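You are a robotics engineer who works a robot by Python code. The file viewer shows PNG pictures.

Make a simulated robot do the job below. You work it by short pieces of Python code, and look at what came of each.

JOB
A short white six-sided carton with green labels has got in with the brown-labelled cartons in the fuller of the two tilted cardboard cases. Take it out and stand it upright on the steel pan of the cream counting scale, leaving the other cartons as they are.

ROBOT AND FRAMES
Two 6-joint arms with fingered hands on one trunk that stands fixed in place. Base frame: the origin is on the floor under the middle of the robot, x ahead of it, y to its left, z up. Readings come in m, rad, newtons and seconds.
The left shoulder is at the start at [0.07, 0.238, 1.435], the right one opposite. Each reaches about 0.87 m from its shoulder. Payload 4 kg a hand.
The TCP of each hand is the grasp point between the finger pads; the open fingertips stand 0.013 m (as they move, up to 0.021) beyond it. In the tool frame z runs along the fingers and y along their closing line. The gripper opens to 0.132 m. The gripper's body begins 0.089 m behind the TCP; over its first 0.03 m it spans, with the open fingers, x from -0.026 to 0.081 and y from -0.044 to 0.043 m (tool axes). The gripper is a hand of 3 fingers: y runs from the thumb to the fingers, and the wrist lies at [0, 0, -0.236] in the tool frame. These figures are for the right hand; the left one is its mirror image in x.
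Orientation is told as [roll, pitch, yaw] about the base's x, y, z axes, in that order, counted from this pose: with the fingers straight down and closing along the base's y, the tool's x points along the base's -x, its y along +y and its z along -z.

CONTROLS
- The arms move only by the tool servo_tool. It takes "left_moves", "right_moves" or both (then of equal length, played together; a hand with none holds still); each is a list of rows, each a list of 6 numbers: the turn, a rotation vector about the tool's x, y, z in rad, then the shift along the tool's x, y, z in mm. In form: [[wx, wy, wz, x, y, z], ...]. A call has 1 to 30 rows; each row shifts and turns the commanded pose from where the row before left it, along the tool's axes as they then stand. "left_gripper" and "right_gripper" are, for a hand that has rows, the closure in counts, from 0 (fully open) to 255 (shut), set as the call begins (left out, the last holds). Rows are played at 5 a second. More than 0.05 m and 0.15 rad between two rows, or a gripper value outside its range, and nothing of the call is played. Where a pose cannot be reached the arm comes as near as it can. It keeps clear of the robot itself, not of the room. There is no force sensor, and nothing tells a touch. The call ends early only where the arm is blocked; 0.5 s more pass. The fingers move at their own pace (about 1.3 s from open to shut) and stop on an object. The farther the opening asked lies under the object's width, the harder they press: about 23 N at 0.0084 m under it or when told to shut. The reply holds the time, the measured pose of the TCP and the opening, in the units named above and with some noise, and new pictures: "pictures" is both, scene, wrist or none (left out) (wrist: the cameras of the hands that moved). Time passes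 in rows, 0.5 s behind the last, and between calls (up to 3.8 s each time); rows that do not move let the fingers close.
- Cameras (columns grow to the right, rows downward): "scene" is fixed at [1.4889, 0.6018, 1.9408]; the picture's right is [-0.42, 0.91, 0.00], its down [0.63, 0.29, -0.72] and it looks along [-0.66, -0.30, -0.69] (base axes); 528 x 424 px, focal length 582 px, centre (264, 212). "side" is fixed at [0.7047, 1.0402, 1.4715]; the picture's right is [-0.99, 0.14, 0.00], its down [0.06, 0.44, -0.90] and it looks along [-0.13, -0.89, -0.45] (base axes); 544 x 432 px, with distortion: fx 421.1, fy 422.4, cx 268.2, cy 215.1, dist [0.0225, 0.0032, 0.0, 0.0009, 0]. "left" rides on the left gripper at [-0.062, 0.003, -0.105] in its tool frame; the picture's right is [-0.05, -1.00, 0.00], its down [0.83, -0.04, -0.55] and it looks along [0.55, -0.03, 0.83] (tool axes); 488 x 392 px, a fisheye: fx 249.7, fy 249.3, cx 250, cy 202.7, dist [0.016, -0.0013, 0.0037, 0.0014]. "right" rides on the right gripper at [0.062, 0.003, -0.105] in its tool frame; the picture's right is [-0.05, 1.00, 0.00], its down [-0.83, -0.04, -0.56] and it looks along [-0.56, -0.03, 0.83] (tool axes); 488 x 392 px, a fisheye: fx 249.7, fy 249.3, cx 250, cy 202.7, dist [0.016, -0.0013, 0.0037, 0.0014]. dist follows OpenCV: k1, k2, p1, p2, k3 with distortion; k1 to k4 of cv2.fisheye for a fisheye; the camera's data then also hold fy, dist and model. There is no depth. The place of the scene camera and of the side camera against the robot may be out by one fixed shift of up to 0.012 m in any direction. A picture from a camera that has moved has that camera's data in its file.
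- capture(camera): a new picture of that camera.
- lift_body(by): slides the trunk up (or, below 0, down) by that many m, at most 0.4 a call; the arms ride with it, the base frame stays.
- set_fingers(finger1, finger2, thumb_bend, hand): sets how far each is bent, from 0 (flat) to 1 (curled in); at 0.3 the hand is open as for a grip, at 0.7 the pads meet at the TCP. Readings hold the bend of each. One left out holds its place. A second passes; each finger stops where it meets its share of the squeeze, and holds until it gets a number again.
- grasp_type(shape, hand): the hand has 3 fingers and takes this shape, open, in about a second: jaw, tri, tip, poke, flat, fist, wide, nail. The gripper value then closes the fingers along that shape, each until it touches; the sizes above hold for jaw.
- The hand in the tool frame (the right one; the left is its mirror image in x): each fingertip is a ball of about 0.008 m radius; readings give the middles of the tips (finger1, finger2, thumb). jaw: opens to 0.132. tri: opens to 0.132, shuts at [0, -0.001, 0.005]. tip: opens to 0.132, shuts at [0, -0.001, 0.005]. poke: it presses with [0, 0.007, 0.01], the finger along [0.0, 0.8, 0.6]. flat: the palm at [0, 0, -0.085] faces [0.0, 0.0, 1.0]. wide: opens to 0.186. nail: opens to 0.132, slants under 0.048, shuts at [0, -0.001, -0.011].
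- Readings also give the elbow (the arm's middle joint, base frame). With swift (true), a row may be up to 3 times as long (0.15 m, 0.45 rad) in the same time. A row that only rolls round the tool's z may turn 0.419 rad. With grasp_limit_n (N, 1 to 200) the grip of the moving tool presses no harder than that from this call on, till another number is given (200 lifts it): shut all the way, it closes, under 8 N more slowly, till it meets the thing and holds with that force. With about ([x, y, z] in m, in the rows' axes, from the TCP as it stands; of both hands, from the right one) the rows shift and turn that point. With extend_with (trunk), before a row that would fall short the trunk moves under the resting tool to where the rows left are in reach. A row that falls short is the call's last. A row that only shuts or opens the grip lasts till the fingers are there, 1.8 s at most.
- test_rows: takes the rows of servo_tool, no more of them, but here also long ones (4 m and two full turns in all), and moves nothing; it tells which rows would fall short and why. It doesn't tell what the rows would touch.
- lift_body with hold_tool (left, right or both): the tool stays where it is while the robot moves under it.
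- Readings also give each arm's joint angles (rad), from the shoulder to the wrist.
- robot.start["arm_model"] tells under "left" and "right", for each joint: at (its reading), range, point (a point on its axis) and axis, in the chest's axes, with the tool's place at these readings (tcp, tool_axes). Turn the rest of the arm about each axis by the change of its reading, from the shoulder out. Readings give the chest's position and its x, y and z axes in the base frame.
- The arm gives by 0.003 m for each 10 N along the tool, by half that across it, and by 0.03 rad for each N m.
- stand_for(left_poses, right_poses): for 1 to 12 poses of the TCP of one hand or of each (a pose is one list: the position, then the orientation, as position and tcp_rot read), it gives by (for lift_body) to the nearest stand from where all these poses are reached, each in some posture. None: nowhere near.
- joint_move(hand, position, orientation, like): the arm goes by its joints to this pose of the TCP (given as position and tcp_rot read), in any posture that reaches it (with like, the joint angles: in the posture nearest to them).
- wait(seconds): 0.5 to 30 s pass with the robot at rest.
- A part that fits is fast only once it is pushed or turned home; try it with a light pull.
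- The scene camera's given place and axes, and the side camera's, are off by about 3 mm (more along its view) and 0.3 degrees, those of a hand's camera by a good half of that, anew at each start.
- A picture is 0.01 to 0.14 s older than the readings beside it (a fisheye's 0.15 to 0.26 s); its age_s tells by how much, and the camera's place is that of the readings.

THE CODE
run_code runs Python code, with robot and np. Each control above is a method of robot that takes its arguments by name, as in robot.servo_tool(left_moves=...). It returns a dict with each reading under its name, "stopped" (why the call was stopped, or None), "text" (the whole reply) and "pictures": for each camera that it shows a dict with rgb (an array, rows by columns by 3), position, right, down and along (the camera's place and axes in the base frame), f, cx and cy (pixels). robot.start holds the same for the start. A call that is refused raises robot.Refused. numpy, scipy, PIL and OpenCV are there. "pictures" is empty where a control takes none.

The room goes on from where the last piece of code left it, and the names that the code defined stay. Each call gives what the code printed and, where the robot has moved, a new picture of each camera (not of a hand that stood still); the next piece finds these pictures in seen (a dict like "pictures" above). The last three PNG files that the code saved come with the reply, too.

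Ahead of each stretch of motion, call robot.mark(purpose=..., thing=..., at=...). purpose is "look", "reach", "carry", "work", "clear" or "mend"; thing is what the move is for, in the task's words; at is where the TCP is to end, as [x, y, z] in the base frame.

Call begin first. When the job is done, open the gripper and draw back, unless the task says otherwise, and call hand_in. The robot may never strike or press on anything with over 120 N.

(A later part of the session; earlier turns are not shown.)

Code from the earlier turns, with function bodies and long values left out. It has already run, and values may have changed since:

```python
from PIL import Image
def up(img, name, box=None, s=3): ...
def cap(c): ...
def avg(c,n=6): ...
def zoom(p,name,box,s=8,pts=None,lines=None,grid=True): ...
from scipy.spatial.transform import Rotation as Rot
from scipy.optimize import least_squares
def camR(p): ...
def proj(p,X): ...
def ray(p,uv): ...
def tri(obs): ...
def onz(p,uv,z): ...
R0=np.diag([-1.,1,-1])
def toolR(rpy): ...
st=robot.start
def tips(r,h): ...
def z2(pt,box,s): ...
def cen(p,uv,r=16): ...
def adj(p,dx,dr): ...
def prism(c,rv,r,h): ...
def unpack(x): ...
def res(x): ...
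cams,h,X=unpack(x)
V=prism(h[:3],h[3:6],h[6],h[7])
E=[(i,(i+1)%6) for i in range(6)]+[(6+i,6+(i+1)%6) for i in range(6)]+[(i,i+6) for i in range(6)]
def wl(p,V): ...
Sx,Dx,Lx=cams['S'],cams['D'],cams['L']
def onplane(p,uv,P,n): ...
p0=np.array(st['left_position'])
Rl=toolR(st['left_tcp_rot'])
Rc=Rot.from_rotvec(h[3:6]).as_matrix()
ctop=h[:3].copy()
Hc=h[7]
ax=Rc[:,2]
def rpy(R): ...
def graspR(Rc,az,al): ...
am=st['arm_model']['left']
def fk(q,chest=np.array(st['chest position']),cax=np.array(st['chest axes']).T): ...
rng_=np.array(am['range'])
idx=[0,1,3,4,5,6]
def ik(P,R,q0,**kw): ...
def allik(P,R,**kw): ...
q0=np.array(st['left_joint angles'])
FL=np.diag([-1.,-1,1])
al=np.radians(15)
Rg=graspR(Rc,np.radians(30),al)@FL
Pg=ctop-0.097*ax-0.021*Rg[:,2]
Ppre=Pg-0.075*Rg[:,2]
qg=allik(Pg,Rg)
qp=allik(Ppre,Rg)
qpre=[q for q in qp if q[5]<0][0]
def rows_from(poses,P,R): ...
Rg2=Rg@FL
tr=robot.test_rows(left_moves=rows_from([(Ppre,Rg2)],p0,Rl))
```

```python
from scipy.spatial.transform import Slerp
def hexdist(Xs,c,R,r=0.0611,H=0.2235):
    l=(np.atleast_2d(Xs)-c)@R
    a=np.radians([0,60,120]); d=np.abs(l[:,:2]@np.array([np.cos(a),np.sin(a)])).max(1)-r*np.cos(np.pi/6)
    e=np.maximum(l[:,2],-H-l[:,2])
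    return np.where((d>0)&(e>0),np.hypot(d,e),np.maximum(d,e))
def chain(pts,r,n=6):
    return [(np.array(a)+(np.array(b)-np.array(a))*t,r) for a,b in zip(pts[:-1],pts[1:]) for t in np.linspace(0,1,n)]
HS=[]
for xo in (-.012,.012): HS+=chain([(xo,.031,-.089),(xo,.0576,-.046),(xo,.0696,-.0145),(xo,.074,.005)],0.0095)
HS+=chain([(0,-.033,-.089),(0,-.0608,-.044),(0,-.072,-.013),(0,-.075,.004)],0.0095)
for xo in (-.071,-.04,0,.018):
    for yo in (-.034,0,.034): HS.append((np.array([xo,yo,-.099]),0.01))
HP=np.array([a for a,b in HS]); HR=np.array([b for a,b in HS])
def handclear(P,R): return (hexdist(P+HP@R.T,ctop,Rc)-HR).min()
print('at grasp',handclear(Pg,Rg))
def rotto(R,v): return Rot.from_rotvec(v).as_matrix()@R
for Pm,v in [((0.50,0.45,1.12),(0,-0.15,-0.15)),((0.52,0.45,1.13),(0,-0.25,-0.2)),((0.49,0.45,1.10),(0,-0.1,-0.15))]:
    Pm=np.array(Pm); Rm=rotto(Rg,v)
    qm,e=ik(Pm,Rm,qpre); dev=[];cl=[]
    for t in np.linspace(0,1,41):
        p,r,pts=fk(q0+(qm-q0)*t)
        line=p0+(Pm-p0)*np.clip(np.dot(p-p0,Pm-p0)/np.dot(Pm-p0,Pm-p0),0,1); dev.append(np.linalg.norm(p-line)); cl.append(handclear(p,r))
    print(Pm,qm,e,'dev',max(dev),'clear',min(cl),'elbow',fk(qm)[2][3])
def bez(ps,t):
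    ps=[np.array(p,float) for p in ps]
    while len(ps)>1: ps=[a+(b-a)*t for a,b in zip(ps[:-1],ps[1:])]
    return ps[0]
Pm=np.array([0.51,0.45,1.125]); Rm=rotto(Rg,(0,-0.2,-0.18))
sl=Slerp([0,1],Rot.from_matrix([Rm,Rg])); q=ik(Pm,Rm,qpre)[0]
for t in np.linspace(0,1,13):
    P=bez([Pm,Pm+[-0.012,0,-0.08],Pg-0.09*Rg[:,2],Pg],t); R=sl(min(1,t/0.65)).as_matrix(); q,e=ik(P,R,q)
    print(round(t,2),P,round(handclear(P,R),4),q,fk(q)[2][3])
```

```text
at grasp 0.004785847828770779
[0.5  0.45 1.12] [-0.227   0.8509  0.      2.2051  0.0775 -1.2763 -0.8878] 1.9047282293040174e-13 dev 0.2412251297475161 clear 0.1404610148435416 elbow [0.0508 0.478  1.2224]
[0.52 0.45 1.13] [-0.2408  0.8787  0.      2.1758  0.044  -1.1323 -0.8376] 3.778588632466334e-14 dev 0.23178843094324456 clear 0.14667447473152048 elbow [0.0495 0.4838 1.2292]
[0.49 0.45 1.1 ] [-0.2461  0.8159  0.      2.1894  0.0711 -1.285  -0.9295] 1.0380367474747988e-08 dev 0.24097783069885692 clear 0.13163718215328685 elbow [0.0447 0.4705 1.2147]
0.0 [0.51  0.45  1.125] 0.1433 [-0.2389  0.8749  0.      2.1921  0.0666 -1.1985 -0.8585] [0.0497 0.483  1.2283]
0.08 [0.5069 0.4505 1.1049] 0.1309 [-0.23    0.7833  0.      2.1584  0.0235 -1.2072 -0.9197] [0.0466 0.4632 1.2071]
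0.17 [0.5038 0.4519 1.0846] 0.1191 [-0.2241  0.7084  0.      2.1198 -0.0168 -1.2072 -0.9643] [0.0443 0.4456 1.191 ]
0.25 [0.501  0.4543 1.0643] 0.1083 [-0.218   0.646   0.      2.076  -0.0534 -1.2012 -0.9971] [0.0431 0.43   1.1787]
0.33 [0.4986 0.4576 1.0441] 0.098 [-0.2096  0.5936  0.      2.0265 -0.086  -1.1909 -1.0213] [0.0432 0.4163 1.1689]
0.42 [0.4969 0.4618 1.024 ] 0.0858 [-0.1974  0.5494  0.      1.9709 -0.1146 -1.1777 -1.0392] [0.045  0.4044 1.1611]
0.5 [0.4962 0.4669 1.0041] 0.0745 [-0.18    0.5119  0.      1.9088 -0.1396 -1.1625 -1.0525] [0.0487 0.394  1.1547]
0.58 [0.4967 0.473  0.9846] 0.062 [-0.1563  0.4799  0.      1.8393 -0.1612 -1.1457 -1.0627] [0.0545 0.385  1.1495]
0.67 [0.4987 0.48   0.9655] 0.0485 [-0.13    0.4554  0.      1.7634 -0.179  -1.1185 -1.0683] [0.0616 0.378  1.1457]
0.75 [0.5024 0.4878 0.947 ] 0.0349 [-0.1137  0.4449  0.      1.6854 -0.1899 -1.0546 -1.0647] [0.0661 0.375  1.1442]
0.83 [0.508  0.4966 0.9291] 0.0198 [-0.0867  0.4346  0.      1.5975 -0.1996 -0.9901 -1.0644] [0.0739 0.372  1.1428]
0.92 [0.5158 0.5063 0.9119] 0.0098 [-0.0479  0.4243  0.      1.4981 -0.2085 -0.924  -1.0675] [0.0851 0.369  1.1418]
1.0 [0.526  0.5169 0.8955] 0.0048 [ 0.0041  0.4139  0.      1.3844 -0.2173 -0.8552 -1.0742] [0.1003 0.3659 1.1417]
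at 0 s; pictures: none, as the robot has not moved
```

```python
from scipy.spatial import cKDTree
def quad(a,b,c,n=30):
    a,b,c=map(np.array,(a,b,c)); return np.array([a+(b-a)*s+(c-a)*t for s in np.linspace(0,1,n) for t in np.linspace(0,1,n)])
nb=np.array([0.574,0,0.819]); eb=np.array([0.819,0,-0.574])
rimb=np.array([0.103,0.436,1.0355]); rimf=rimb+0.50*eb
Rb=np.c_[eb,[0,1,0],nb]
def hexpts(c):
    out=[]
    for k in range(6):
        a,b=np.radians(30+60*k),np.radians(90+60*k)
        A_=c+Rb@[.061*np.cos(a),.061*np.sin(a),0]; B_=c+Rb@[.061*np.cos(b),.061*np.sin(b),0]
        out.append(quad(A_,B_,A_-0.1*nb,8)); out.append(np.linspace(c,A_,6))
    return np.concatenate(out)
OB={'backflap':quad(rimb,(-0.022,0.436,1.1445),rimb+[0,0.32,0]),
    'sideflap':quad(rimb,rimf,(0.0186,0.3758,0.914),40),
    'tops':quad(rimb,rimf,rimb+[0,0.32,0],40),
    'raised':np.r_[hexpts(np.array([0.186,0.499,1.046])),hexpts(np.array([0.186,0.69,1.046]))],
    'bench':quad((0.615,0.07,0.9),(0.615,0.8,0.9),(1.0,0.07,0.9),70),
    'scale':np.r_[quad((0.666,0.24,1.037),(0.953,0.221,1.037),(0.678,0.489,1.037),40),quad((0.666,0.24,1.037),(0.666,0.24,0.9),(0.678,0.489,1.037)),quad((0.678,0.489,1.037),(0.678,0.489,0.9),(0.968,0.47,1.037))],
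    'tower':np.array([[0.966+0.037*np.cos(a),0.501+0.037*np.sin(a),z] for a in np.linspace(0,6.28,16) for z in np.linspace(0.9,1.5,50)]),
    'conv':quad((0.42,0.30,0.96),(0.62,0.30,0.96),(0.42,-0.5,0.96),40)}
KD={k:cKDTree(v) for k,v in OB.items()}
def armclear(q,**kw):
    p,r,pts=fk(q,**kw)
    sp=chain([pts[1],pts[3]],0.048,10)+[(pts[3],0.066)]+chain([pts[3],pts[5]],0.045,12)+[(pts[5],0.06)]+chain([pts[5],p-0.13*r[:,2]],0.048,4)+[(p+r@a,b) for a,b in HS]
    X_=np.array([a for a,b in sp]); r_=np.array([b for a,b in sp])
    d={k:(t.query(X_)[0]-r_).min() for k,t in KD.items()}
    k=min(d,key=d.get); return k,round(d[k],3)
for ald in [15,25,32]:
    al=np.radians(ald)
    Rg=graspR(Rc,np.radians(30),al)@FL
    Pg=ctop-0.097*ax-0.021*Rg[:,2]
    Pm=np.array([0.585,0.47,1.125]); Rm=rotto(Rg,(0,-0.15,-0.1))
    qm=ik(Pm,Rm,qpre)[0]; dev=[]
    for t in np.linspace(0,1,41):
        p,r,pts=fk(q0+(qm-q0)*t)
        line=p0+(Pm-p0)*np.clip(np.dot(p-p0,Pm-p0)/np.dot(Pm-p0,Pm-p0),0,1); dev.append(np.linalg.norm(p-line))
    print('alpha',ald,'dev',max(dev))
    sl=Slerp([0,1],Rot.from_matrix([Rm,Rg])); q=qm
    for t in np.linspace(0,1,9):
        P=bez([Pm,Pm+[-0.04,0,-0.07],Pg-0.085*Rg[:,2],Pg],t); R=sl(min(1,t/0.65)).as_matrix(); q,e=ik(P,R,q)
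        print(round(t,2),P,round(handclear(P,R),4),armclear(q),q,fk(q)[2][3])
```

```text
alpha 15 dev 0.2510736418423262
0.0 [0.585 0.47  1.125] 0.1344 ('raised', np.float64(0.046)) [ 0.1231  0.5652  0.      1.906   0.009  -1.2924 -1.1961] [0.1322 0.4087 1.1701]
0.12 [0.5692 0.4703 1.0975] 0.1088 ('backflap', np.float64(0.045)) [ 0.0659  0.5502  0.      1.9029 -0.0243 -1.2754 -1.1709] [0.1171 0.4046 1.1644]
0.25 [0.5528 0.4715 1.0681] 0.085 ('backflap', np.float64(0.033)) [ 0.0099  0.5323  0.      1.8892 -0.0593 -1.2494 -1.1457] [0.1019 0.3997 1.1591]
0.38 [0.5373 0.4739 1.0375] 0.067 ('backflap', np.float64(0.025)) [-0.0374  0.5105  0.      1.86   -0.095  -1.2153 -1.1235] [0.0887 0.3937 1.1544]
0.5 [0.5242 0.4778 1.0065] 0.0535 ('backflap', np.float64(0.02)) [-0.0693  0.4857  0.      1.8114 -0.1291 -1.1747 -1.1062] [0.0794 0.3867 1.1502]
0.62 [0.515  0.4838 0.9761] 0.0418 ('backflap', np.float64(0.021)) [-0.08    0.4596  0.      1.7406 -0.1596 -1.1298 -1.0951] [0.0761 0.3792 1.1463]
0.75 [0.5112 0.492  0.9469] 0.0276 ('backflap', np.float64(0.022)) [-0.0833  0.4435  0.      1.6519 -0.1833 -1.0463 -1.0783] [0.075  0.3746 1.144 ]
0.88 [0.5144 0.5029 0.9198] 0.0114 ('backflap', np.float64(0.028)) [-0.0585  0.4288  0.      1.5358 -0.2025 -0.9523 -1.0696] [0.082  0.3703 1.1422]
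1.0 [0.526  0.5169 0.8955] 0.0048 ('backflap', np.float64(0.039)) [ 0.0041  0.4139  0.      1.3844 -0.2173 -0.8552 -1.0742] [0.1003 0.3659 1.1417]
alpha 25 dev 0.27345449785035286
0.0 [0.585 0.47  1.125] 0.1351 ('raised', np.float64(0.058)) [ 0.2608  0.5231  0.      1.8324  0.0608 -1.5048 -1.2863] [0.1697 0.3971 1.1745]
0.12 [0.5698 0.4704 1.0979] 0.1102 ('raised', np.float64(0.052)) [ 0.2032  0.5144  0.      1.8318  0.0384 -1.4872 -1.261 ] [0.1548 0.3947 1.1678]
0.25 [0.555  0.4718 1.0696] 0.0871 ('raised', np.float64(0.049)) [ 0.1496  0.503   0.      1.8192  0.0146 -1.4615 -1.2376] [0.1407 0.3915 1.1618]
0.38 [0.5414 0.4746 1.0403] 0.0685 ('raised', np.float64(0.049)) [ 0.1052  0.4881  0.      1.7905 -0.0103 -1.4282 -1.218 ] [0.1287 0.3873 1.1566]
0.5 [0.5302 0.4789 1.0107] 0.0507 ('backflap', np.float64(0.047)) [ 0.075   0.4701  0.      1.7423 -0.0355 -1.388  -1.2035] [0.1205 0.3822 1.1523]
0.62 [0.5223 0.485  0.9811] 0.0376 ('backflap', np.float64(0.046)) [ 0.0636  0.4498  0.      1.6715 -0.06   -1.3417 -1.1946] [0.1174 0.3764 1.1489]
0.75 [0.5188 0.4933 0.9521] 0.0234 ('backflap', np.float64(0.045)) [ 0.0544  0.4389  0.      1.589  -0.0742 -1.2582 -1.1844] [0.1149 0.3732 1.1469]
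0.88 [0.5207 0.504  0.9241] 0.0105 ('bench', np.float64(0.045)) [ 0.0686  0.4275  0.      1.4795 -0.0867 -1.1614 -1.182 ] [0.1191 0.3699 1.1461]
1.0 [0.5289 0.5174 0.8976] 0.0033 ('bench', np.float64(0.043)) [ 0.1169  0.4137  0.      1.3322 -0.0997 -1.0571 -1.1904] [0.1332 0.3659 1.147 ]
alpha 32 dev 0.2900024775756138
0.0 [0.585 0.47  1.125] 0.1359 ('raised', np.float64(0.074)) [ 0.3598  0.4901  0.      1.7558  0.0705 -1.6364 -1.3398] [0.1968 0.3879 1.1809]
0.12 [0.5703 0.4705 1.0982] 0.1113 ('raised', np.float64(0.065)) [ 0.3027  0.4851  0.      1.7562  0.0554 -1.6187 -1.3141] [0.1823 0.3865 1.1733]
0.25 [0.5566 0.4722 1.0704] 0.0884 ('raised', np.float64(0.059)) [ 0.2519  0.4772  0.      1.7423  0.0385 -1.5929 -1.2915] [0.1692 0.3842 1.1667]
0.38 [0.5445 0.4753 1.0419] 0.0693 ('raised', np.float64(0.056)) [ 0.2112  0.4661  0.      1.7113  0.0199 -1.5592 -1.273 ] [0.1585 0.3811 1.1613]
0.5 [0.5347 0.48   1.013 ] 0.0486 ('raised', np.float64(0.056)) [ 0.1841  0.452   0.      1.6603 -0.0001 -1.5181 -1.2595] [0.1514 0.377  1.157 ]
0.62 [0.5278 0.4864 0.984 ] 0.0342 ('raised', np.float64(0.057)) [ 0.1743  0.4357  0.      1.5865 -0.021  -1.4697 -1.2511] [0.1491 0.3723 1.154 ]
0.75 [0.5245 0.4947 0.955 ] 0.0198 ('bench', np.float64(0.05)) [ 0.1636  0.4279  0.      1.5061 -0.0304 -1.3865 -1.2431] [0.1462 0.37   1.1522]
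0.88 [0.5254 0.5051 0.9265] 0.0095 ('bench', np.float64(0.041)) [ 0.1726  0.4193  0.      1.4    -0.0396 -1.2886 -1.2424] [0.149  0.3675 1.1517]
1.0 [0.5312 0.5179 0.8987] 0.0024 ('bench', np.float64(0.041)) [ 0.2122  0.4077  0.      1.2559 -0.052  -1.1803 -1.2505] [0.1604 0.3641 1.1537]
at 0 s; pictures: none, as the robot has not moved
```

```python
al=np.radians(25)
Rg=graspR(Rc,np.radians(30),al)@FL
Pg=ctop-0.097*ax-0.021*Rg[:,2]
qg=ik(Pg,Rg,qpre)[0]
def jpath(qm):
    Pm=fk(qm)[0]; ps=np.array([fk(q0+(qm-q0)*t)[0] for t in np.linspace(0,1,15)]); a=ps[0]
    tt=np.clip((ps-a)@(Pm-a)/np.dot(Pm-a,Pm-a),0,1)
    return np.linalg.norm(ps-(a+tt[:,None]*(Pm-a)),axis=1).max(), np.linalg.norm(np.diff(ps,axis=0),axis=1).sum()
g=np.random.default_rng(1); cand=[]
for _ in range(1500):
    qm=np.array([g.uniform(-0.3,0.4),g.uniform(0.45,1.3),0,g.uniform(1.6,2.3),g.uniform(-0.9,0.1),g.uniform(-0.9,-0.45),g.uniform(-1.4,-0.6)])
    P,R,_p=fk(qm)
    if P[2]<1.13: continue
    dv,ln=jpath(qm)
    if dv>0.185 or armclear(qm)[1]<0.055: continue
    ang=np.linalg.norm(Rot.from_matrix(R.T@Rg).as_rotvec())
    cand.append((ln+np.linalg.norm(P-(Pg-0.06*Rg[:,2]))+0.08*ang,dv,qm,P,R[:,2],ang))
cand.sort(key=lambda c:c[0])
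for c in cand[:8]: print(*c)
```

```text
0.8279122318075548 0.15378624612540215 [-0.253   0.9594  0.      1.9153 -0.5606 -0.4633 -1.3152] [0.5922 0.4779 1.1962] [ 0.9799  0.1806 -0.0843] 1.4465408239375315
0.8285188496091002 0.16868545405030852 [-0.2334  0.9944  0.      1.8632 -0.4712 -0.5107 -0.8995] [0.5943 0.5148 1.1889] [ 0.9571  0.2596 -0.1288] 1.1064807321669556
0.8316315460230526 0.17172737591352918 [-0.2729  1.0176  0.      2.0606 -0.229  -0.597  -0.9338] [0.5801 0.4406 1.1984] [ 0.9668  0.147  -0.2089] 1.0416349316967934
0.8345166446157314 0.13733150074266975 [-0.2939  1.0695  0.      2.0096 -0.7013 -0.5284 -0.9627] [0.5876 0.4574 1.2435] [0.9901 0.1402 0.0077] 1.4257723793490653
0.8434204916947331 0.17661018669275988 [-0.2527  0.936   0.      1.8494 -0.7539 -0.663  -0.8258] [0.5751 0.5482 1.1954] [ 0.9062  0.4226 -0.0149] 1.1479235972256274
0.8508848262206355 0.17155087714212577 [-0.2459  1.0539  0.      2.0033 -0.3201 -0.5945 -1.0236] [0.5908 0.4727 1.2155] [ 0.9667  0.2048 -0.1535] 1.138402020094671
0.8524392180419331 0.17204648304781284 [-0.2799  1.1671  0.      2.033   0.0503 -0.488  -1.3275] [0.5847 0.4303 1.1947] [ 0.9518  0.0139 -0.3063] 1.241650413402242
0.8561171552829542 0.09413551409285771 [-0.2975  1.2539  0.      2.0951 -0.7643 -0.4652 -0.709 ] [0.5915 0.4014 1.2993] [ 0.9964 -0.0621  0.0577] 1.5610492745043103
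at 0 s; pictures: none, as the robot has not moved
```

```python
qm=np.array([-0.16,0.95,0,1.93,-0.30,-0.58,-1.12]); Pm,Rm,_p=fk(qm); print(Pm,rpy(Rm),jpath(qm),armclear(qm))
def sm(t): t=np.clip(t,0,1); return t*t*(3-2*t)
def descent(P,R,Pg,Rg,n=16):
    sl=Slerp([0,1],Rot.from_matrix([R,Rg])); out=[]
    for i in range(1,n+1):
        u=i/n; t=1-(1-u)**1.5
        out.append((bez([P,P+[-0.02,0,-0.11],Pg-0.095*Rg[:,2],Pg],t),sl(1-(1-min(1,u/0.72))**1.25).as_matrix()))
    return out
pl=descent(Pm,Rm,Pg,Rg); q=qm; rr=rows_from(pl,Pm,Rm)
for (P,R),r in zip(pl,rr):
    q,e=ik(P,R,q); print(P,round(handclear(P,R),3),armclear(q),q,round(np.linalg.norm(r[:3]),3),round(np.linalg.norm(r[3:])))
# carton in tool frame
def inhand(P,R,c,Rcc): return R.T@(c-P),R.T@Rcc
cl,Rcl=inhand(Pg,Rg,ctop,Rc)
def place_pose(cl,Rcl,xy,yaw,gap,H=0.2235,zpan=1.036):
    Rw=Rot.from_euler('z',yaw).as_matrix(); R=Rw@Rcl.T
    return np.array([xy[0],xy[1],zpan+H+gap])-R@cl,R
Pp,Rp=place_pose(cl,Rcl,(0.81,0.355),np.radians(-18),0.025); print(Pp,rpy(Rp))
Vl=prism(np.zeros(3),np.zeros(3),0.0611,0.2235)
CS=np.concatenate([np.linspace(Vl[a],Vl[b],10) for a,b in E]+[np.linspace(Vl[6+i],Vl[9+i],10) for i in range(3)])
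def cartclear(P,R):
    Xs=(CS@Rcl.T+cl)@R.T+P
    return {k:round(KD[k].query(Xs)[0].min(),3) for k in ['tops','bench','scale','tower','conv']},round(Xs[:,2].min(),3)
def carry(P,R,Pp,Rp,n=24):
    sl=Slerp([0,1],Rot.from_matrix([R,Rp])); out=[]
    for i in range(1,n+1):
        u=i/n; t=0.35*u+0.65*sm(u)
        out.append((bez([P,P+[-0.005,0,0.16],P+[0.0,-0.01,0.36],Pp+[-0.09,0.05,0.09],Pp+[0,0,0.05],Pp],t),sl(sm((t-0.12)/0.7)).as_matrix()))
    return out
pl=carry(Pg,Rg,Pp,Rp); q=qg; rr=rows_from(pl,Pg,Rg)
for (P,R),r in zip(pl,rr):
    q,e=ik(P,R,q); print(P,armclear(q),q,round(np.linalg.norm(r[:3]),3),round(np.linalg.norm(r[3:])),{k:float(v) for k,v in cartclear(P,R)[0].items()},cartclear(P,R)[1])
```

```text
[0.605  0.4902 1.2129] [-1.3824  0.7545  1.9596] (np.float64(0.17728515344494092), np.float64(0.5000603450566651)) ('backflap', np.float64(0.071))
[0.5978 0.4898 1.182 ] 0.141 ('backflap', np.float64(0.052)) [-0.1429  0.8506  0.      1.9308 -0.2407 -0.6708 -1.2104] 0.119 32
[0.5883 0.489  1.1515] 0.116 ('backflap', np.float64(0.037)) [-0.1337  0.7654  0.      1.9271 -0.2167 -0.7582 -1.2539] 0.116 32
[0.5774 0.4881 1.1219] 0.092 ('backflap', np.float64(0.025)) [-0.1272  0.6919  0.      1.9169 -0.2075 -0.8384 -1.2721] 0.113 32
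[0.5662 0.4873 1.0933] 0.072 ('backflap', np.float64(0.016)) [-0.1199  0.6293  0.      1.8988 -0.2029 -0.9107 -1.2752] 0.109 31
[0.5554 0.487  1.0662] 0.057 ('backflap', np.float64(0.013)) [-0.1097  0.5774  0.      1.8724 -0.1973 -0.9752 -1.2689] 0.106 29
[0.5456 0.4873 1.0407] 0.048 ('backflap', np.float64(0.015)) [-0.095   0.5356  0.      1.8375 -0.1877 -1.0322 -1.2568] 0.102 27
[0.5371 0.4883 1.017 ] 0.045 ('backflap', np.float64(0.019)) [-0.0751  0.5032  0.      1.7941 -0.1731 -1.0821 -1.2414] 0.097 25
[0.5303 0.49   0.9952] 0.038 ('backflap', np.float64(0.024)) [-0.0497  0.4788  0.      1.7425 -0.1538 -1.1246 -1.2252] 0.092 23
[0.5254 0.4925 0.9754] 0.031 ('backflap', np.float64(0.03)) [-0.0192  0.4609  0.      1.6836 -0.131  -1.1592 -1.2098] 0.086 21
[0.5224 0.4957 0.9577] 0.023 ('backflap', np.float64(0.037)) [ 0.0153  0.4479  0.      1.6185 -0.1071 -1.1847 -1.1967] 0.077 18
[0.5211 0.4994 0.9421] 0.015 ('backflap', np.float64(0.045)) [ 0.0508  0.4383  0.      1.5502 -0.0857 -1.1983 -1.1873] 0.065 16
[0.5213 0.5035 0.9286] 0.01 ('bench', np.float64(0.045)) [ 0.0692  0.431   0.      1.4923 -0.0825 -1.1747 -1.1838] 0.023 14
[0.5228 0.5078 0.9172] 0.009 ('bench', np.float64(0.043)) [ 0.0799  0.4247  0.      1.4425 -0.089  -1.1344 -1.1841] 0.0 12
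[0.525  0.5119 0.908 ] 0.007 ('bench', np.float64(0.043)) [ 0.0938  0.4196  0.      1.3953 -0.0941 -1.0997 -1.1861] 0.0 10
[0.5274 0.5154 0.9012] 0.005 ('bench', np.float64(0.043)) [ 0.1079  0.4158  0.      1.3554 -0.0978 -1.0723 -1.1886] 0.0 8
[0.5289 0.5174 0.8976] 0.003 ('bench', np.float64(0.043)) [ 0.1169  0.4137  0.      1.3322 -0.0997 -1.0571 -1.1904] 0.0 4
[0.7914 0.351  1.1964] [ 0.      1.1345 -2.9322]
[0.5285 0.5173 0.912 ] ('bench', np.float64(0.038)) [ 0.1065  0.4312  0.      1.386  -0.0799 -1.1013 -1.1944] 0.0 14 {'tops': 0.006, 'bench': 0.007, 'scale': 0.041, 'tower': 0.292, 'conv': 0.163} 0.762
[0.5282 0.5171 0.9317] ('bench', np.float64(0.039)) [ 0.0966  0.4556  0.      1.4539 -0.0535 -1.1601 -1.1981] 0.0 20 {'tops': 0.02, 'bench': 0.021, 'scale': 0.042, 'tower': 0.293, 'conv': 0.164} 0.782
[0.5282 0.5166 0.9563] ('bench', np.float64(0.049)) [ 0.0911  0.4861  0.      1.5299 -0.0219 -1.2311 -1.2009] 0.0 25 {'tops': 0.04, 'bench': 0.034, 'scale': 0.042, 'tower': 0.293, 'conv': 0.164} 0.806
[0.5291 0.5154 0.985 ] ('raised', np.float64(0.047)) [ 0.0949  0.5204  0.      1.6073  0.0131 -1.3118 -1.2032] 0.0 29 {'tops': 0.064, 'bench': 0.051, 'scale': 0.041, 'tower': 0.292, 'conv': 0.164} 0.835
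[0.5314 0.5131 1.0169] ('raised', np.float64(0.045)) [ 0.1109  0.5554  0.      1.6807  0.0499 -1.3963 -1.2058] 0.003 32 {'tops': 0.092, 'bench': 0.068, 'scale': 0.039, 'tower': 0.29, 'conv': 0.163} 0.867
[0.536  0.5094 1.0508] ('raised', np.float64(0.047)) [ 0.1345  0.5919  0.      1.7496  0.0911 -1.469  -1.2047] 0.017 34 {'tops': 0.123, 'bench': 0.085, 'scale': 0.054, 'tower': 0.285, 'conv': 0.161} 0.9
[0.5434 0.5039 1.0853] ('raised', np.float64(0.05)) [ 0.1664  0.6251  0.      1.8098  0.1335 -1.5239 -1.2009] 0.033 36 {'tops': 0.156, 'bench': 0.095, 'scale': 0.069, 'tower': 0.278, 'conv': 0.157} 0.934
[0.5542 0.4964 1.119 ] ('raised', np.float64(0.055)) [ 0.2067  0.6483  0.      1.8572  0.1711 -1.5577 -1.1979] 0.049 36 {'tops': 0.19, 'bench': 0.1, 'scale': 0.08, 'tower': 0.268, 'conv': 0.154} 0.967
[0.5687 0.4867 1.1504] ('raised', np.float64(0.061)) [ 0.2539  0.6551  0.      1.8892  0.1974 -1.5688 -1.1998] 0.064 36 {'tops': 0.222, 'bench': 0.11, 'scale': 0.082, 'tower': 0.255, 'conv': 0.154} 0.998
[0.5867 0.4749 1.1784] ('raised', np.float64(0.067)) [ 0.3047  0.6415  0.      1.9041  0.2082 -1.5569 -1.2092] 0.075 35 {'tops': 0.254, 'bench': 0.128, 'scale': 0.073, 'tower': 0.239, 'conv': 0.156} 1.026
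[0.6078 0.4614 1.2019] ('raised', np.float64(0.073)) [ 0.3549  0.608   0.      1.9015  0.2033 -1.5221 -1.2262] 0.083 34 {'tops': 0.285, 'bench': 0.15, 'scale': 0.051, 'tower': 0.221, 'conv': 0.159} 1.05
[0.6313 0.4467 1.2204] ('raised', np.float64(0.081)) [ 0.4009  0.559   0.      1.8819  0.1859 -1.4658 -1.249 ] 0.085 33 {'tops': 0.313, 'bench': 0.17, 'scale': 0.035, 'tower': 0.202, 'conv': 0.16} 1.07
[0.656  0.4314 1.2337] ('raised', np.float64(0.089)) [ 0.4414  0.5007  0.      1.8462  0.1611 -1.3917 -1.2746] 0.083 32 {'tops': 0.339, 'bench': 0.186, 'scale': 0.049, 'tower': 0.185, 'conv': 0.162} 1.086
[0.681  0.4161 1.2419] ('raised', np.float64(0.098)) [ 0.4766  0.4394  0.      1.7965  0.1335 -1.306  -1.3006] 0.076 30 {'tops': 0.363, 'bench': 0.198, 'scale': 0.061, 'tower': 0.17, 'conv': 0.166} 1.098
[0.7049 0.4017 1.2455] ('raised', np.float64(0.108)) [ 0.5084  0.3802  0.      1.7357  0.1059 -1.2168 -1.3249] 0.064 28 {'tops': 0.382, 'bench': 0.204, 'scale': 0.067, 'tower': 0.158, 'conv': 0.175} 1.104
[0.7267 0.3887 1.2451] ('raised', np.float64(0.12)) [ 0.5382  0.3267  0.      1.6679  0.0791 -1.133  -1.3457] 0.049 25 {'tops': 0.398, 'bench': 0.207, 'scale': 0.07, 'tower': 0.147, 'conv': 0.18} 1.107
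[0.7456 0.3775 1.2416] ('raised', np.float64(0.132)) [ 0.5669  0.2803  0.      1.598   0.0521 -1.0624 -1.3618] 0.031 22 {'tops': 0.408, 'bench': 0.205, 'scale': 0.068, 'tower': 0.14, 'conv': 0.182} 1.105
[0.7611 0.3684 1.2359] ('raised', np.float64(0.144)) [ 0.595   0.2414  0.      1.5304  0.0231 -1.0105 -1.3721] 0.013 19 {'tops': 0.414, 'bench': 0.201, 'scale': 0.064, 'tower': 0.135, 'conv': 0.182} 1.101
[0.773  0.3615 1.2288] ('raised', np.float64(0.155)) [ 0.6191  0.2109  0.      1.4701 -0.0053 -0.9734 -1.3764] 0.0 15 {'tops': 0.417, 'bench': 0.193, 'scale': 0.056, 'tower': 0.131, 'conv': 0.182} 1.093
[0.7814 0.3567 1.2211] ('scale', np.float64(0.152)) [ 0.6339  0.1904  0.      1.422  -0.0261 -0.9398 -1.3763] 0.0 12 {'tops': 0.416, 'bench': 0.186, 'scale': 0.049, 'tower': 0.128, 'conv': 0.18} 1.086
[0.7868 0.3536 1.2136] ('scale', np.float64(0.144)) [ 0.6408  0.1776  0.      1.3865 -0.0403 -0.9112 -1.374 ] 0.0 10 {'tops': 0.414, 'bench': 0.178, 'scale': 0.041, 'tower': 0.126, 'conv': 0.178} 1.078
[0.7898 0.3519 1.2066] ('scale', np.float64(0.137)) [ 0.6419  0.1703  0.      1.3626 -0.0492 -0.8883 -1.3711] 0.0 8 {'tops': 0.41, 'bench': 0.171, 'scale': 0.034, 'tower': 0.125, 'conv': 0.175} 1.071
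[0.7911 0.3512 1.2008] ('scale', np.float64(0.131)) [ 0.6394  0.1667  0.      1.3479 -0.0543 -0.8712 -1.3684] 0.0 6 {'tops': 0.407, 'bench': 0.165, 'scale': 0.028, 'tower': 0.124, 'conv': 0.173} 1.065
[0.7914 0.351  1.1964] ('scale', np.float64(0.127)) [ 0.6355  0.1654  0.      1.34   -0.0568 -0.8595 -1.3663] 0.0 4 {'tops': 0.403, 'bench': 0.161, 'scale': 0.024, 'tower': 0.124, 'conv': 0.17} 1.061
at 0 s; pictures: none, as the robot has not moved
```

```python
qm=np.array([-0.08,0.95,0,1.92,-0.30,-0.60,-1.12]); Pm,Rm,_p=fk(qm); print(Pm,rpy(Rm),jpath(qm),armclear(qm))
def descent(P,R,Pg,Rg,n=17):
    sl=Slerp([0,1],Rot.from_matrix([R,Rg])); out=[]
    for i in range(1,n+1):
        u=i/n; t=1-(1-u)**1.45
        out.append((bez([P,P+[-0.005,-0.005,-0.10],Pg-0.10*Rg[:,2]+[0.02,0,0.012],Pg],t),sl(1-(1-min(1,u/0.66))**1.4).as_matrix()))
    return out
pl=descent(Pm,Rm,Pg,Rg); q=qm; rr=rows_from(pl,Pm,Rm)
for (P,R),r in zip(pl,rr):
    q,e=ik(P,R,q); print(P,round(handclear(P,R),3),armclear(q),q,round(np.linalg.norm(r[:3]),3),round(np.linalg.norm(r[3:])))
for t in np.linspace(0,1,6):
    q=q0+(qm-q0)*t; print(fk(q)[0],armclear(q))
```

```text
[0.6198 0.4988 1.2517] [-1.4704  0.7779  1.9255] (np.float64(0.17720856874368632), np.float64(0.5024396192996767)) ('backflap', np.float64(0.081))
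[0.6166 0.4972 1.2252] 0.175 ('backflap', np.float64(0.067)) [-0.0385  0.8472  0.      1.9304 -0.1979 -0.7289 -1.2522] 0.138 27
[0.6102 0.4953 1.1974] 0.161 ('backflap', np.float64(0.055)) [-0.0099  0.7579  0.      1.9319 -0.1575 -0.8514 -1.3146] 0.132 29
[0.6017 0.4932 1.1689] 0.14 ('backflap', np.float64(0.047)) [ 0.0102  0.6816  0.      1.924  -0.1442 -0.96   -1.3397] 0.127 30
[0.5918 0.4913 1.1402] 0.117 ('backflap', np.float64(0.041)) [ 0.0247  0.6183  0.      1.9066 -0.1411 -1.0527 -1.3428] 0.121 30
[0.5813 0.4899 1.1118] 0.094 ('backflap', np.float64(0.04)) [ 0.0361  0.5675  0.      1.88   -0.1391 -1.1297 -1.3322] 0.114 30
[0.5708 0.489  1.0842] 0.074 ('backflap', np.float64(0.04)) [ 0.0463  0.5281  0.      1.8447 -0.134  -1.1916 -1.3133] 0.107 30
[0.5609 0.4888 1.0577] 0.057 ('backflap', np.float64(0.043)) [ 0.0566  0.4985  0.      1.8014 -0.1241 -1.2391 -1.29  ] 0.099 28
[0.5519 0.4894 1.0325] 0.045 ('backflap', np.float64(0.045)) [ 0.0679  0.4769  0.      1.7513 -0.1098 -1.2729 -1.2656] 0.09 27
[0.5441 0.4908 1.009 ] 0.036 ('backflap', np.float64(0.049)) [ 0.0803  0.4614  0.      1.6956 -0.0931 -1.293  -1.2428] 0.08 25
[0.5377 0.4929 0.9873] 0.027 ('backflap', np.float64(0.052)) [ 0.0927  0.4502  0.      1.6368 -0.0768 -1.2987 -1.2234] 0.066 23
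[0.5329 0.4958 0.9676] 0.02 ('bench', np.float64(0.053)) [ 0.1012  0.4418  0.      1.5794 -0.0661 -1.2858 -1.209 ] 0.046 20
[0.5296 0.4993 0.95  ] 0.013 ('bench', np.float64(0.044)) [ 0.0931  0.4347  0.      1.5341 -0.0735 -1.2372 -1.2   ] 0.005 18
[0.5277 0.5033 0.9345] 0.01 ('bench', np.float64(0.04)) [ 0.09    0.4284  0.      1.4878 -0.0818 -1.1883 -1.1941] 0.0 16
[0.5271 0.5074 0.9213] 0.009 ('bench', np.float64(0.039)) [ 0.0932  0.423   0.      1.4406 -0.0886 -1.1442 -1.1909] 0.0 14
[0.5274 0.5115 0.9105] 0.007 ('bench', np.float64(0.04)) [ 0.1008  0.4187  0.      1.3954 -0.0939 -1.1058 -1.1897] 0.0 12
[0.5282 0.5151 0.9022] 0.005 ('bench', np.float64(0.042)) [ 0.1101  0.4155  0.      1.3562 -0.0977 -1.075  -1.1898] 0.0 9
[0.5289 0.5174 0.8976] 0.003 ('bench', np.float64(0.043)) [ 0.1169  0.4137  0.      1.3322 -0.0997 -1.0571 -1.1904] 0.0 5
[0.3878 0.4605 1.3724] ('backflap', np.float64(0.315))
[0.4748 0.375  1.342 ] ('backflap', np.float64(0.302))
[0.5494 0.3301 1.3636] ('backflap', np.float64(0.268))
[0.607  0.354  1.3852] ('backflap', np.float64(0.201))
[0.6356 0.4278 1.3542] ('backflap', np.float64(0.137))
[0.6198 0.4988 1.2517] ('backflap', np.float64(0.081))
at 0 s; pictures: none, as the robot has not moved
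```

```python
TH="short white six-sided carton with green labels"
robot.mark(purpose="reach",thing=TH,at=[float(v) for v in Pg])
try:
    r=robot.joint_move(hand="left",position=[float(v) for v in Pm],orientation=[float(v) for v in rpy(Rm)],like=[float(v) for v in qm])
    print(r['text'])
except robot.Refused as e:
    print('refused',e)
```

```text
t: 4.6
left_position: [0.6204, 0.4993, 1.2525]
left_tcp_rot: [-1.468, 0.778, 1.93]
left_gripper_width: 0.1319
left_shape: jaw
left_bend: [0.3, 0.3, 0.3]
left_fingertips: [[-0.0122, 0.0738, 0.0048], [0.0118, 0.074, 0.0051], [0.0003, -0.0749, 0.0045]]
left_joint angles: [-0.096, 0.972, 0.0, 1.943, -0.311, -0.621, -1.087]
left_elbow: [0.0832, 0.5013, 1.2534]
right_position: [0.6574, -0.2368, 1.1607]
right_tcp_rot: [-0.003, 0.001, 0.001]
right_gripper_width: 0.1321
right_shape: jaw
right_bend: [0.3, 0.3, 0.3]
right_fingertips: [[0.0127, 0.0741, 0.0048], [-0.0124, 0.074, 0.0042], [-0.0001, -0.0749, 0.0048]]
right_joint angles: [1.004, 0.0, 0.0, 1.018, -0.002, -2.019, -1.571]
right_elbow: [0.3569, -0.2395, 1.2908]
trunk travel left (down, up): [-0.881, 0.059]
chest position: [0.0031, 0.0007, 1.4345]
chest axes: [[1.0, 0.0, -0.0027], [0.0, 1.0, -0.001], [0.0027, 0.001, 1.0]]
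at 5 s; pictures: scene, left, side
```

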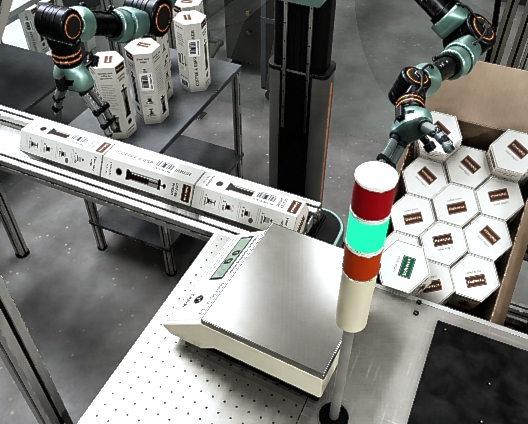

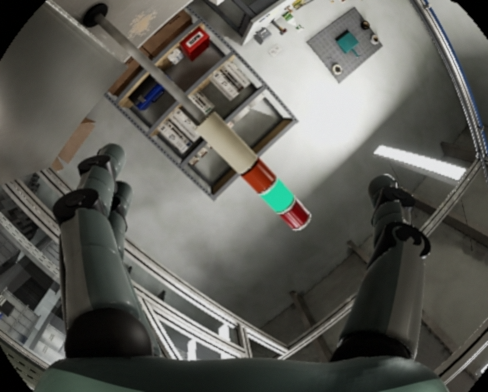

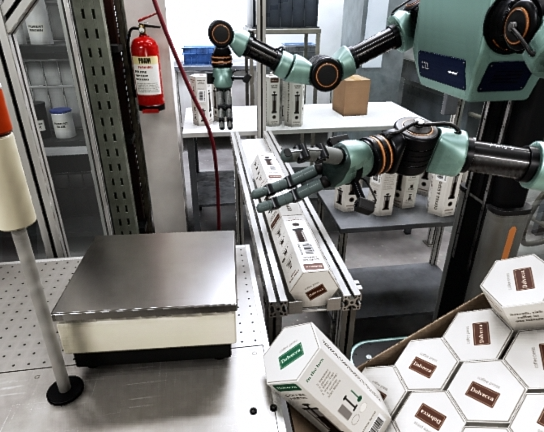

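```python
T2=tips(r,'left'); print(T2)
S2,D2=avg('scene',4),avg('side',4)
zoom(D2,'a.png',(235,125,355,225),10,pts=proj(Dx,T2))
zoom(S2,'b.png',(365,95,475,185),10,pts=proj(Sx,T2))
pl=descent(Pm,Rm,Pg,Rg); rr=rows_from(pl,Pm,Rm)
print(robot.test_rows(left_moves=rr)['text'])
print(Pg+np.array(r['left_fingertips'])@Rg.T)
```

```text
[[0.633  0.4579 1.1913]
 [0.6393 0.4418 1.208 ]
 [0.6136 0.552  1.3055]]
every row is in reach
left fingertips at the last pose, as now bent (base frame): [[0.548, 0.453, 0.863], [0.569, 0.458, 0.875], [0.502, 0.584, 0.919]]
[[0.5481 0.4534 0.8635]
 [0.5687 0.4578 0.8751]
 [0.5027 0.5844 0.9187]]
at 5 s; pictures: scene, side, a.png, b.png
```

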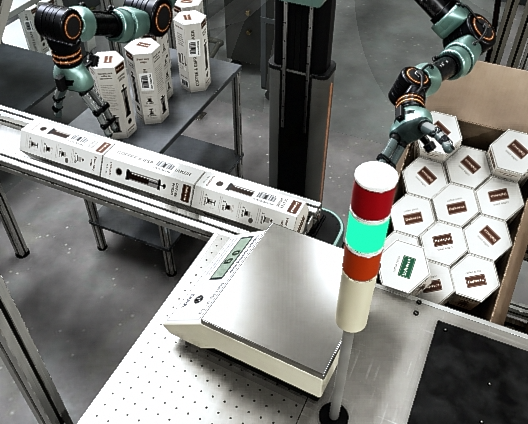

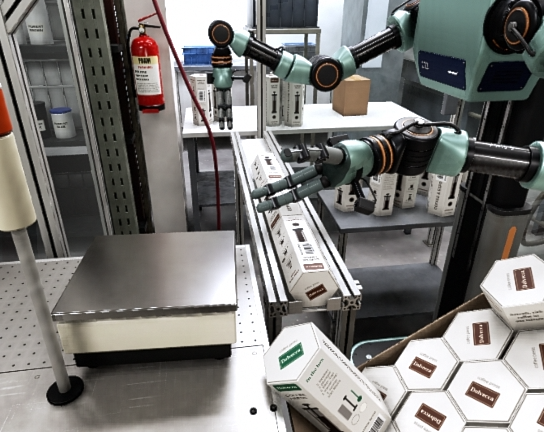

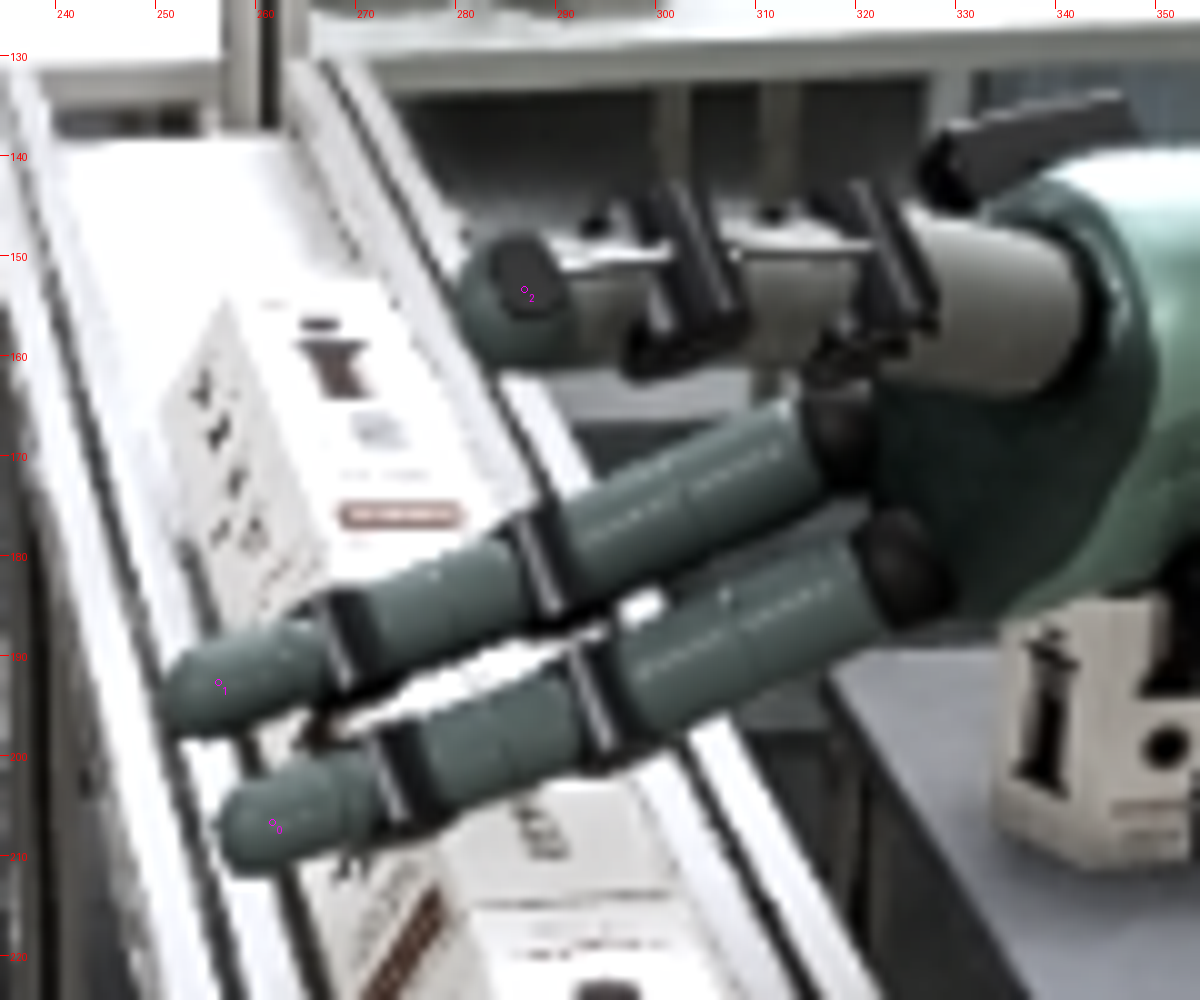

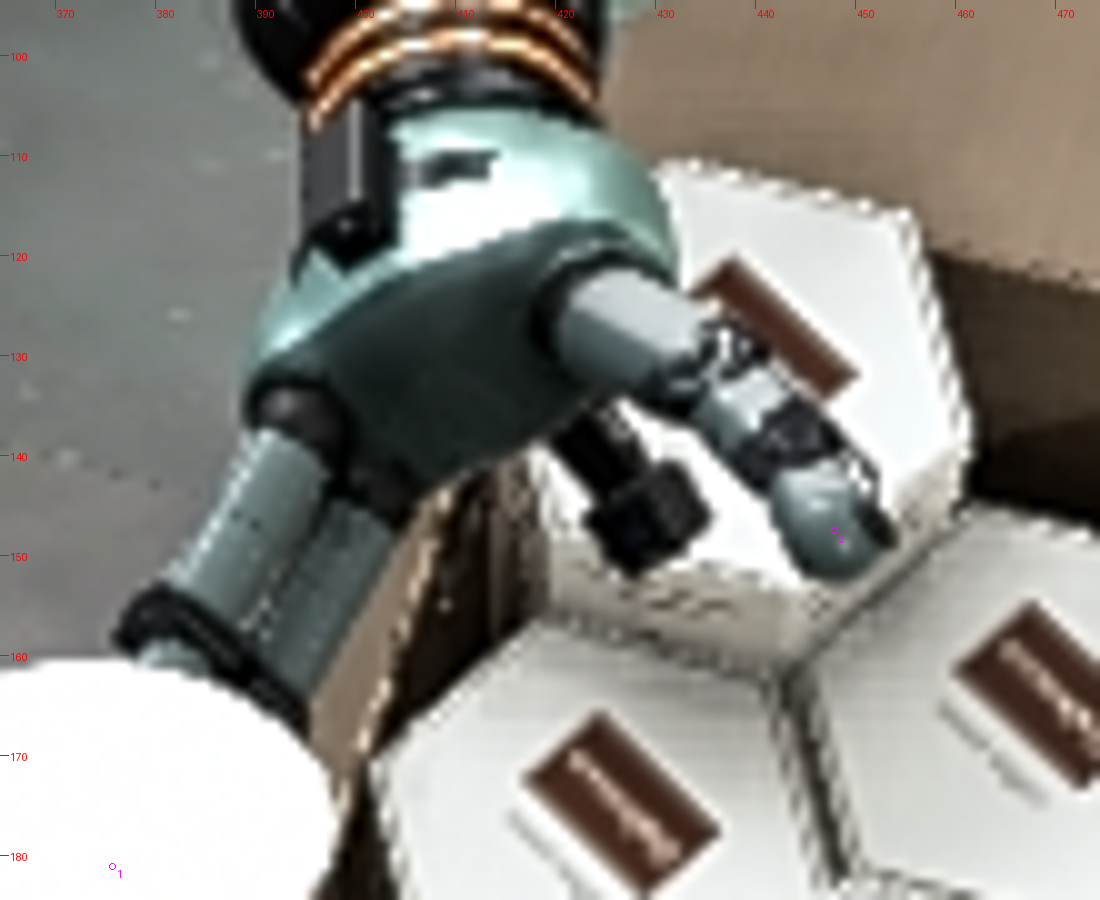

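```python
r=robot.servo_tool(left_moves=rr)
print(r['text']); print(Pg,rpy(Rg))
Pn=np.array(r['left_position']); Rn=toolR(r['left_tcp_rot'])
print('err tool',Rg.T@(Pn-Pg),Rot.from_matrix(Rg.T@Rn).as_rotvec())
S2,D2,L2=avg('scene',3),avg('side',3),avg('left',3)
zoom(D2,'a.png',(240,270,420,432),6,pts=proj(Dx,tips(r,'left')),lines=wl(Dx,V))
zoom(L2,'b.png',(0,0,488,392),2,lines=wl(L2,V),grid=False)
```

```text
t: 8.9
left_position: [0.5288, 0.5188, 0.8989]
left_tcp_rot: [-0.388, 0.519, -2.936]
left_gripper_width: 0.1319
left_shape: jaw
left_bend: [0.3, 0.3, 0.3]
left_fingertips: [[-0.0122, 0.0738, 0.0048], [0.0118, 0.074, 0.0051], [0.0003, -0.0749, 0.0045]]
left_joint angles: [0.098, 0.421, 0.0, 1.36, -0.096, -1.063, -1.185]
left_elbow: [0.1264, 0.37, 1.1466]
right_position: [0.6554, -0.2371, 1.1596]
right_tcp_rot: [-0.003, 0.001, 0.001]
right_gripper_width: 0.1321
right_shape: jaw
right_bend: [0.3, 0.3, 0.3]
right_fingertips: [[0.0127, 0.0741, 0.0048], [-0.0124, 0.074, 0.0042], [-0.0001, -0.0749, 0.0048]]
right_joint angles: [1.004, 0.0, 0.0, 1.018, -0.002, -2.019, -1.571]
right_elbow: [0.3569, -0.2395, 1.2908]
left joints allow a turn about the tool's z of: [1.745, -4.189]
trunk travel left (down, up): [-0.881, 0.059]
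chest position: [0.0043, 0.0012, 1.4347]
chest axes: [[1.0, 0.0, -0.0029], [0.0, 1.0, -0.0006], [0.0029, 0.0006, 1.0]]
[0.5289 0.5174 0.8976] [-0.3869  0.5175 -2.931 ]
err tool [ 0.0008 -0.0017 -0.0004] [-0.0014  0.003   0.0035]
at 9 s; pictures: scene, left, side, a.png, b.png
```

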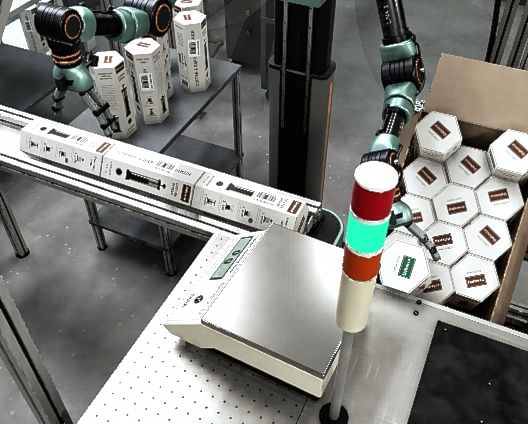

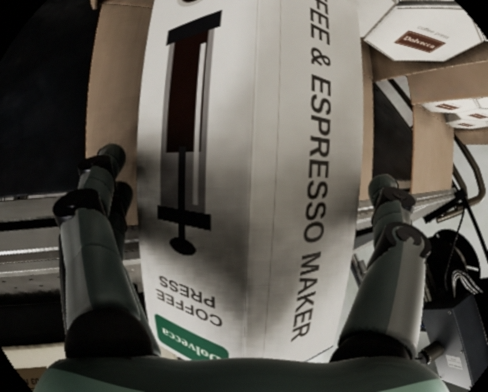

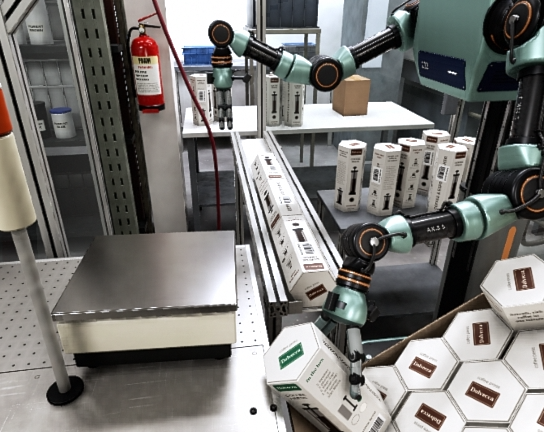

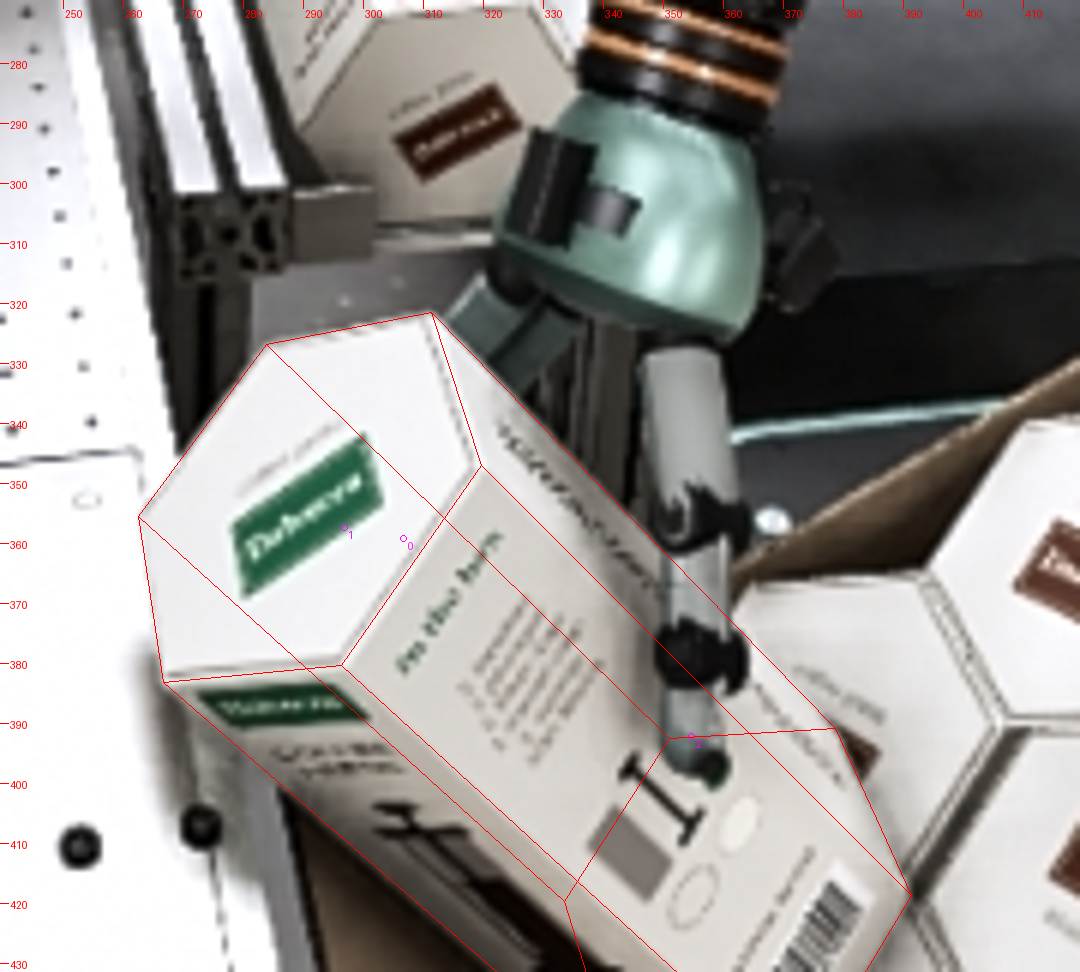

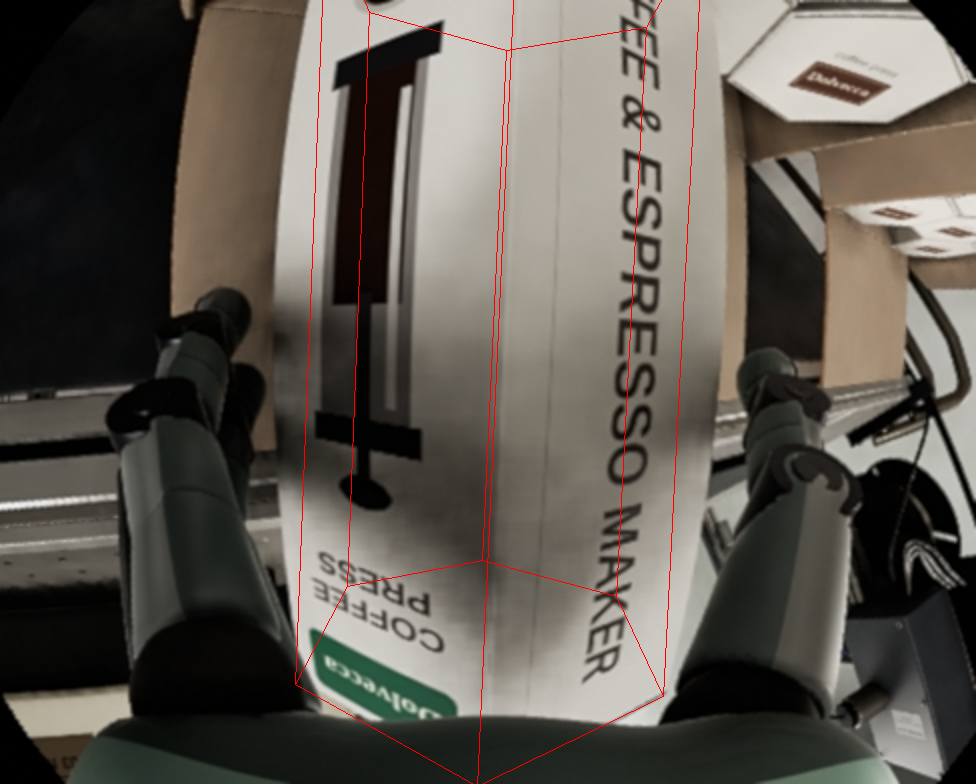

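```python
r=robot.servo_tool(left_moves=[[0]*6],left_gripper=255)
print(r['left_gripper_width'],r['left_bend'],r['left_fingertips'],r['left_position'],r['left_tcp_rot'],r['stopped'])
Lg=cap('left'); Dg=cap('side')
if 0.095<r['left_gripper_width']<0.115:
    robot.mark(purpose="carry",thing=TH,at=[float(v) for v in Pp-[0,0,0.025]])
    lift=[(Pg+[0,0,z],Rg) for z in (0.006,0.018,0.035,0.055)]
    r=robot.servo_tool(left_moves=rows_from(lift,Pg,Rg)); Pc,Rcmd=lift[-1]
    print(r['text'])
    Pn=np.array(r['left_position']); Rn=toolR(r['left_tcp_rot'])
    Vh=(Vl@Rcl.T+cl)@Rn.T+Pn
    S2,D2,L2=avg('scene',3),avg('side',3),avg('left',3)
    zoom(D2,'a.png',(240,250,420,432),6,pts=proj(Dx,tips(r,'left')),lines=wl(Dx,Vh))
    zoom(S2,'b.png',(360,180,480,320),7,lines=wl(Sx,Vh))
    Image.fromarray(np.hstack([Lg['rgb'],L2['rgb']])).save('c.png')
```

```text
0.1015 [0.39, 0.39, 0.4] [[-0.0114, 0.0598, 0.0043], [0.012, 0.0577, 0.0055], [0.0004, -0.0581, 0.0054]] [0.5287, 0.5187, 0.8987] [-0.389, 0.519, -2.936] None
t: 12.3
left_position: [0.5279, 0.5197, 0.9526]
left_tcp_rot: [-0.388, 0.516, -2.936]
left_gripper_width: 0.1009
left_shape: jaw
left_bend: [0.39, 0.39, 0.4]
left_fingertips: [[-0.0114, 0.0598, 0.0043], [0.012, 0.0577, 0.0055], [0.0004, -0.0581, 0.0054]]
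left_joint angles: [0.072, 0.496, 0.0, 1.543, -0.016, -1.223, -1.192]
left_elbow: [0.121, 0.3915, 1.1552]
right_position: [0.6558, -0.2366, 1.1595]
right_tcp_rot: [-0.003, 0.001, 0.001]
right_gripper_width: 0.1321
right_shape: jaw
right_bend: [0.3, 0.3, 0.3]
right_fingertips: [[0.0127, 0.0741, 0.0048], [-0.0124, 0.074, 0.0042], [-0.0001, -0.0749, 0.0048]]
right_joint angles: [1.004, 0.0, 0.0, 1.019, -0.002, -2.021, -1.571]
right_elbow: [0.3569, -0.2395, 1.2908]
left joints allow a turn about the tool's z of: [1.745, -4.189]
trunk travel left (down, up): [-0.881, 0.059]
chest position: [0.0052, 0.0009, 1.4348]
chest axes: [[1.0, 0.0, -0.0034], [0.0, 1.0, -0.0011], [0.0034, 0.0011, 1.0]]
at 12 s; pictures: scene, left, side, a.png, b.png, c.png
```

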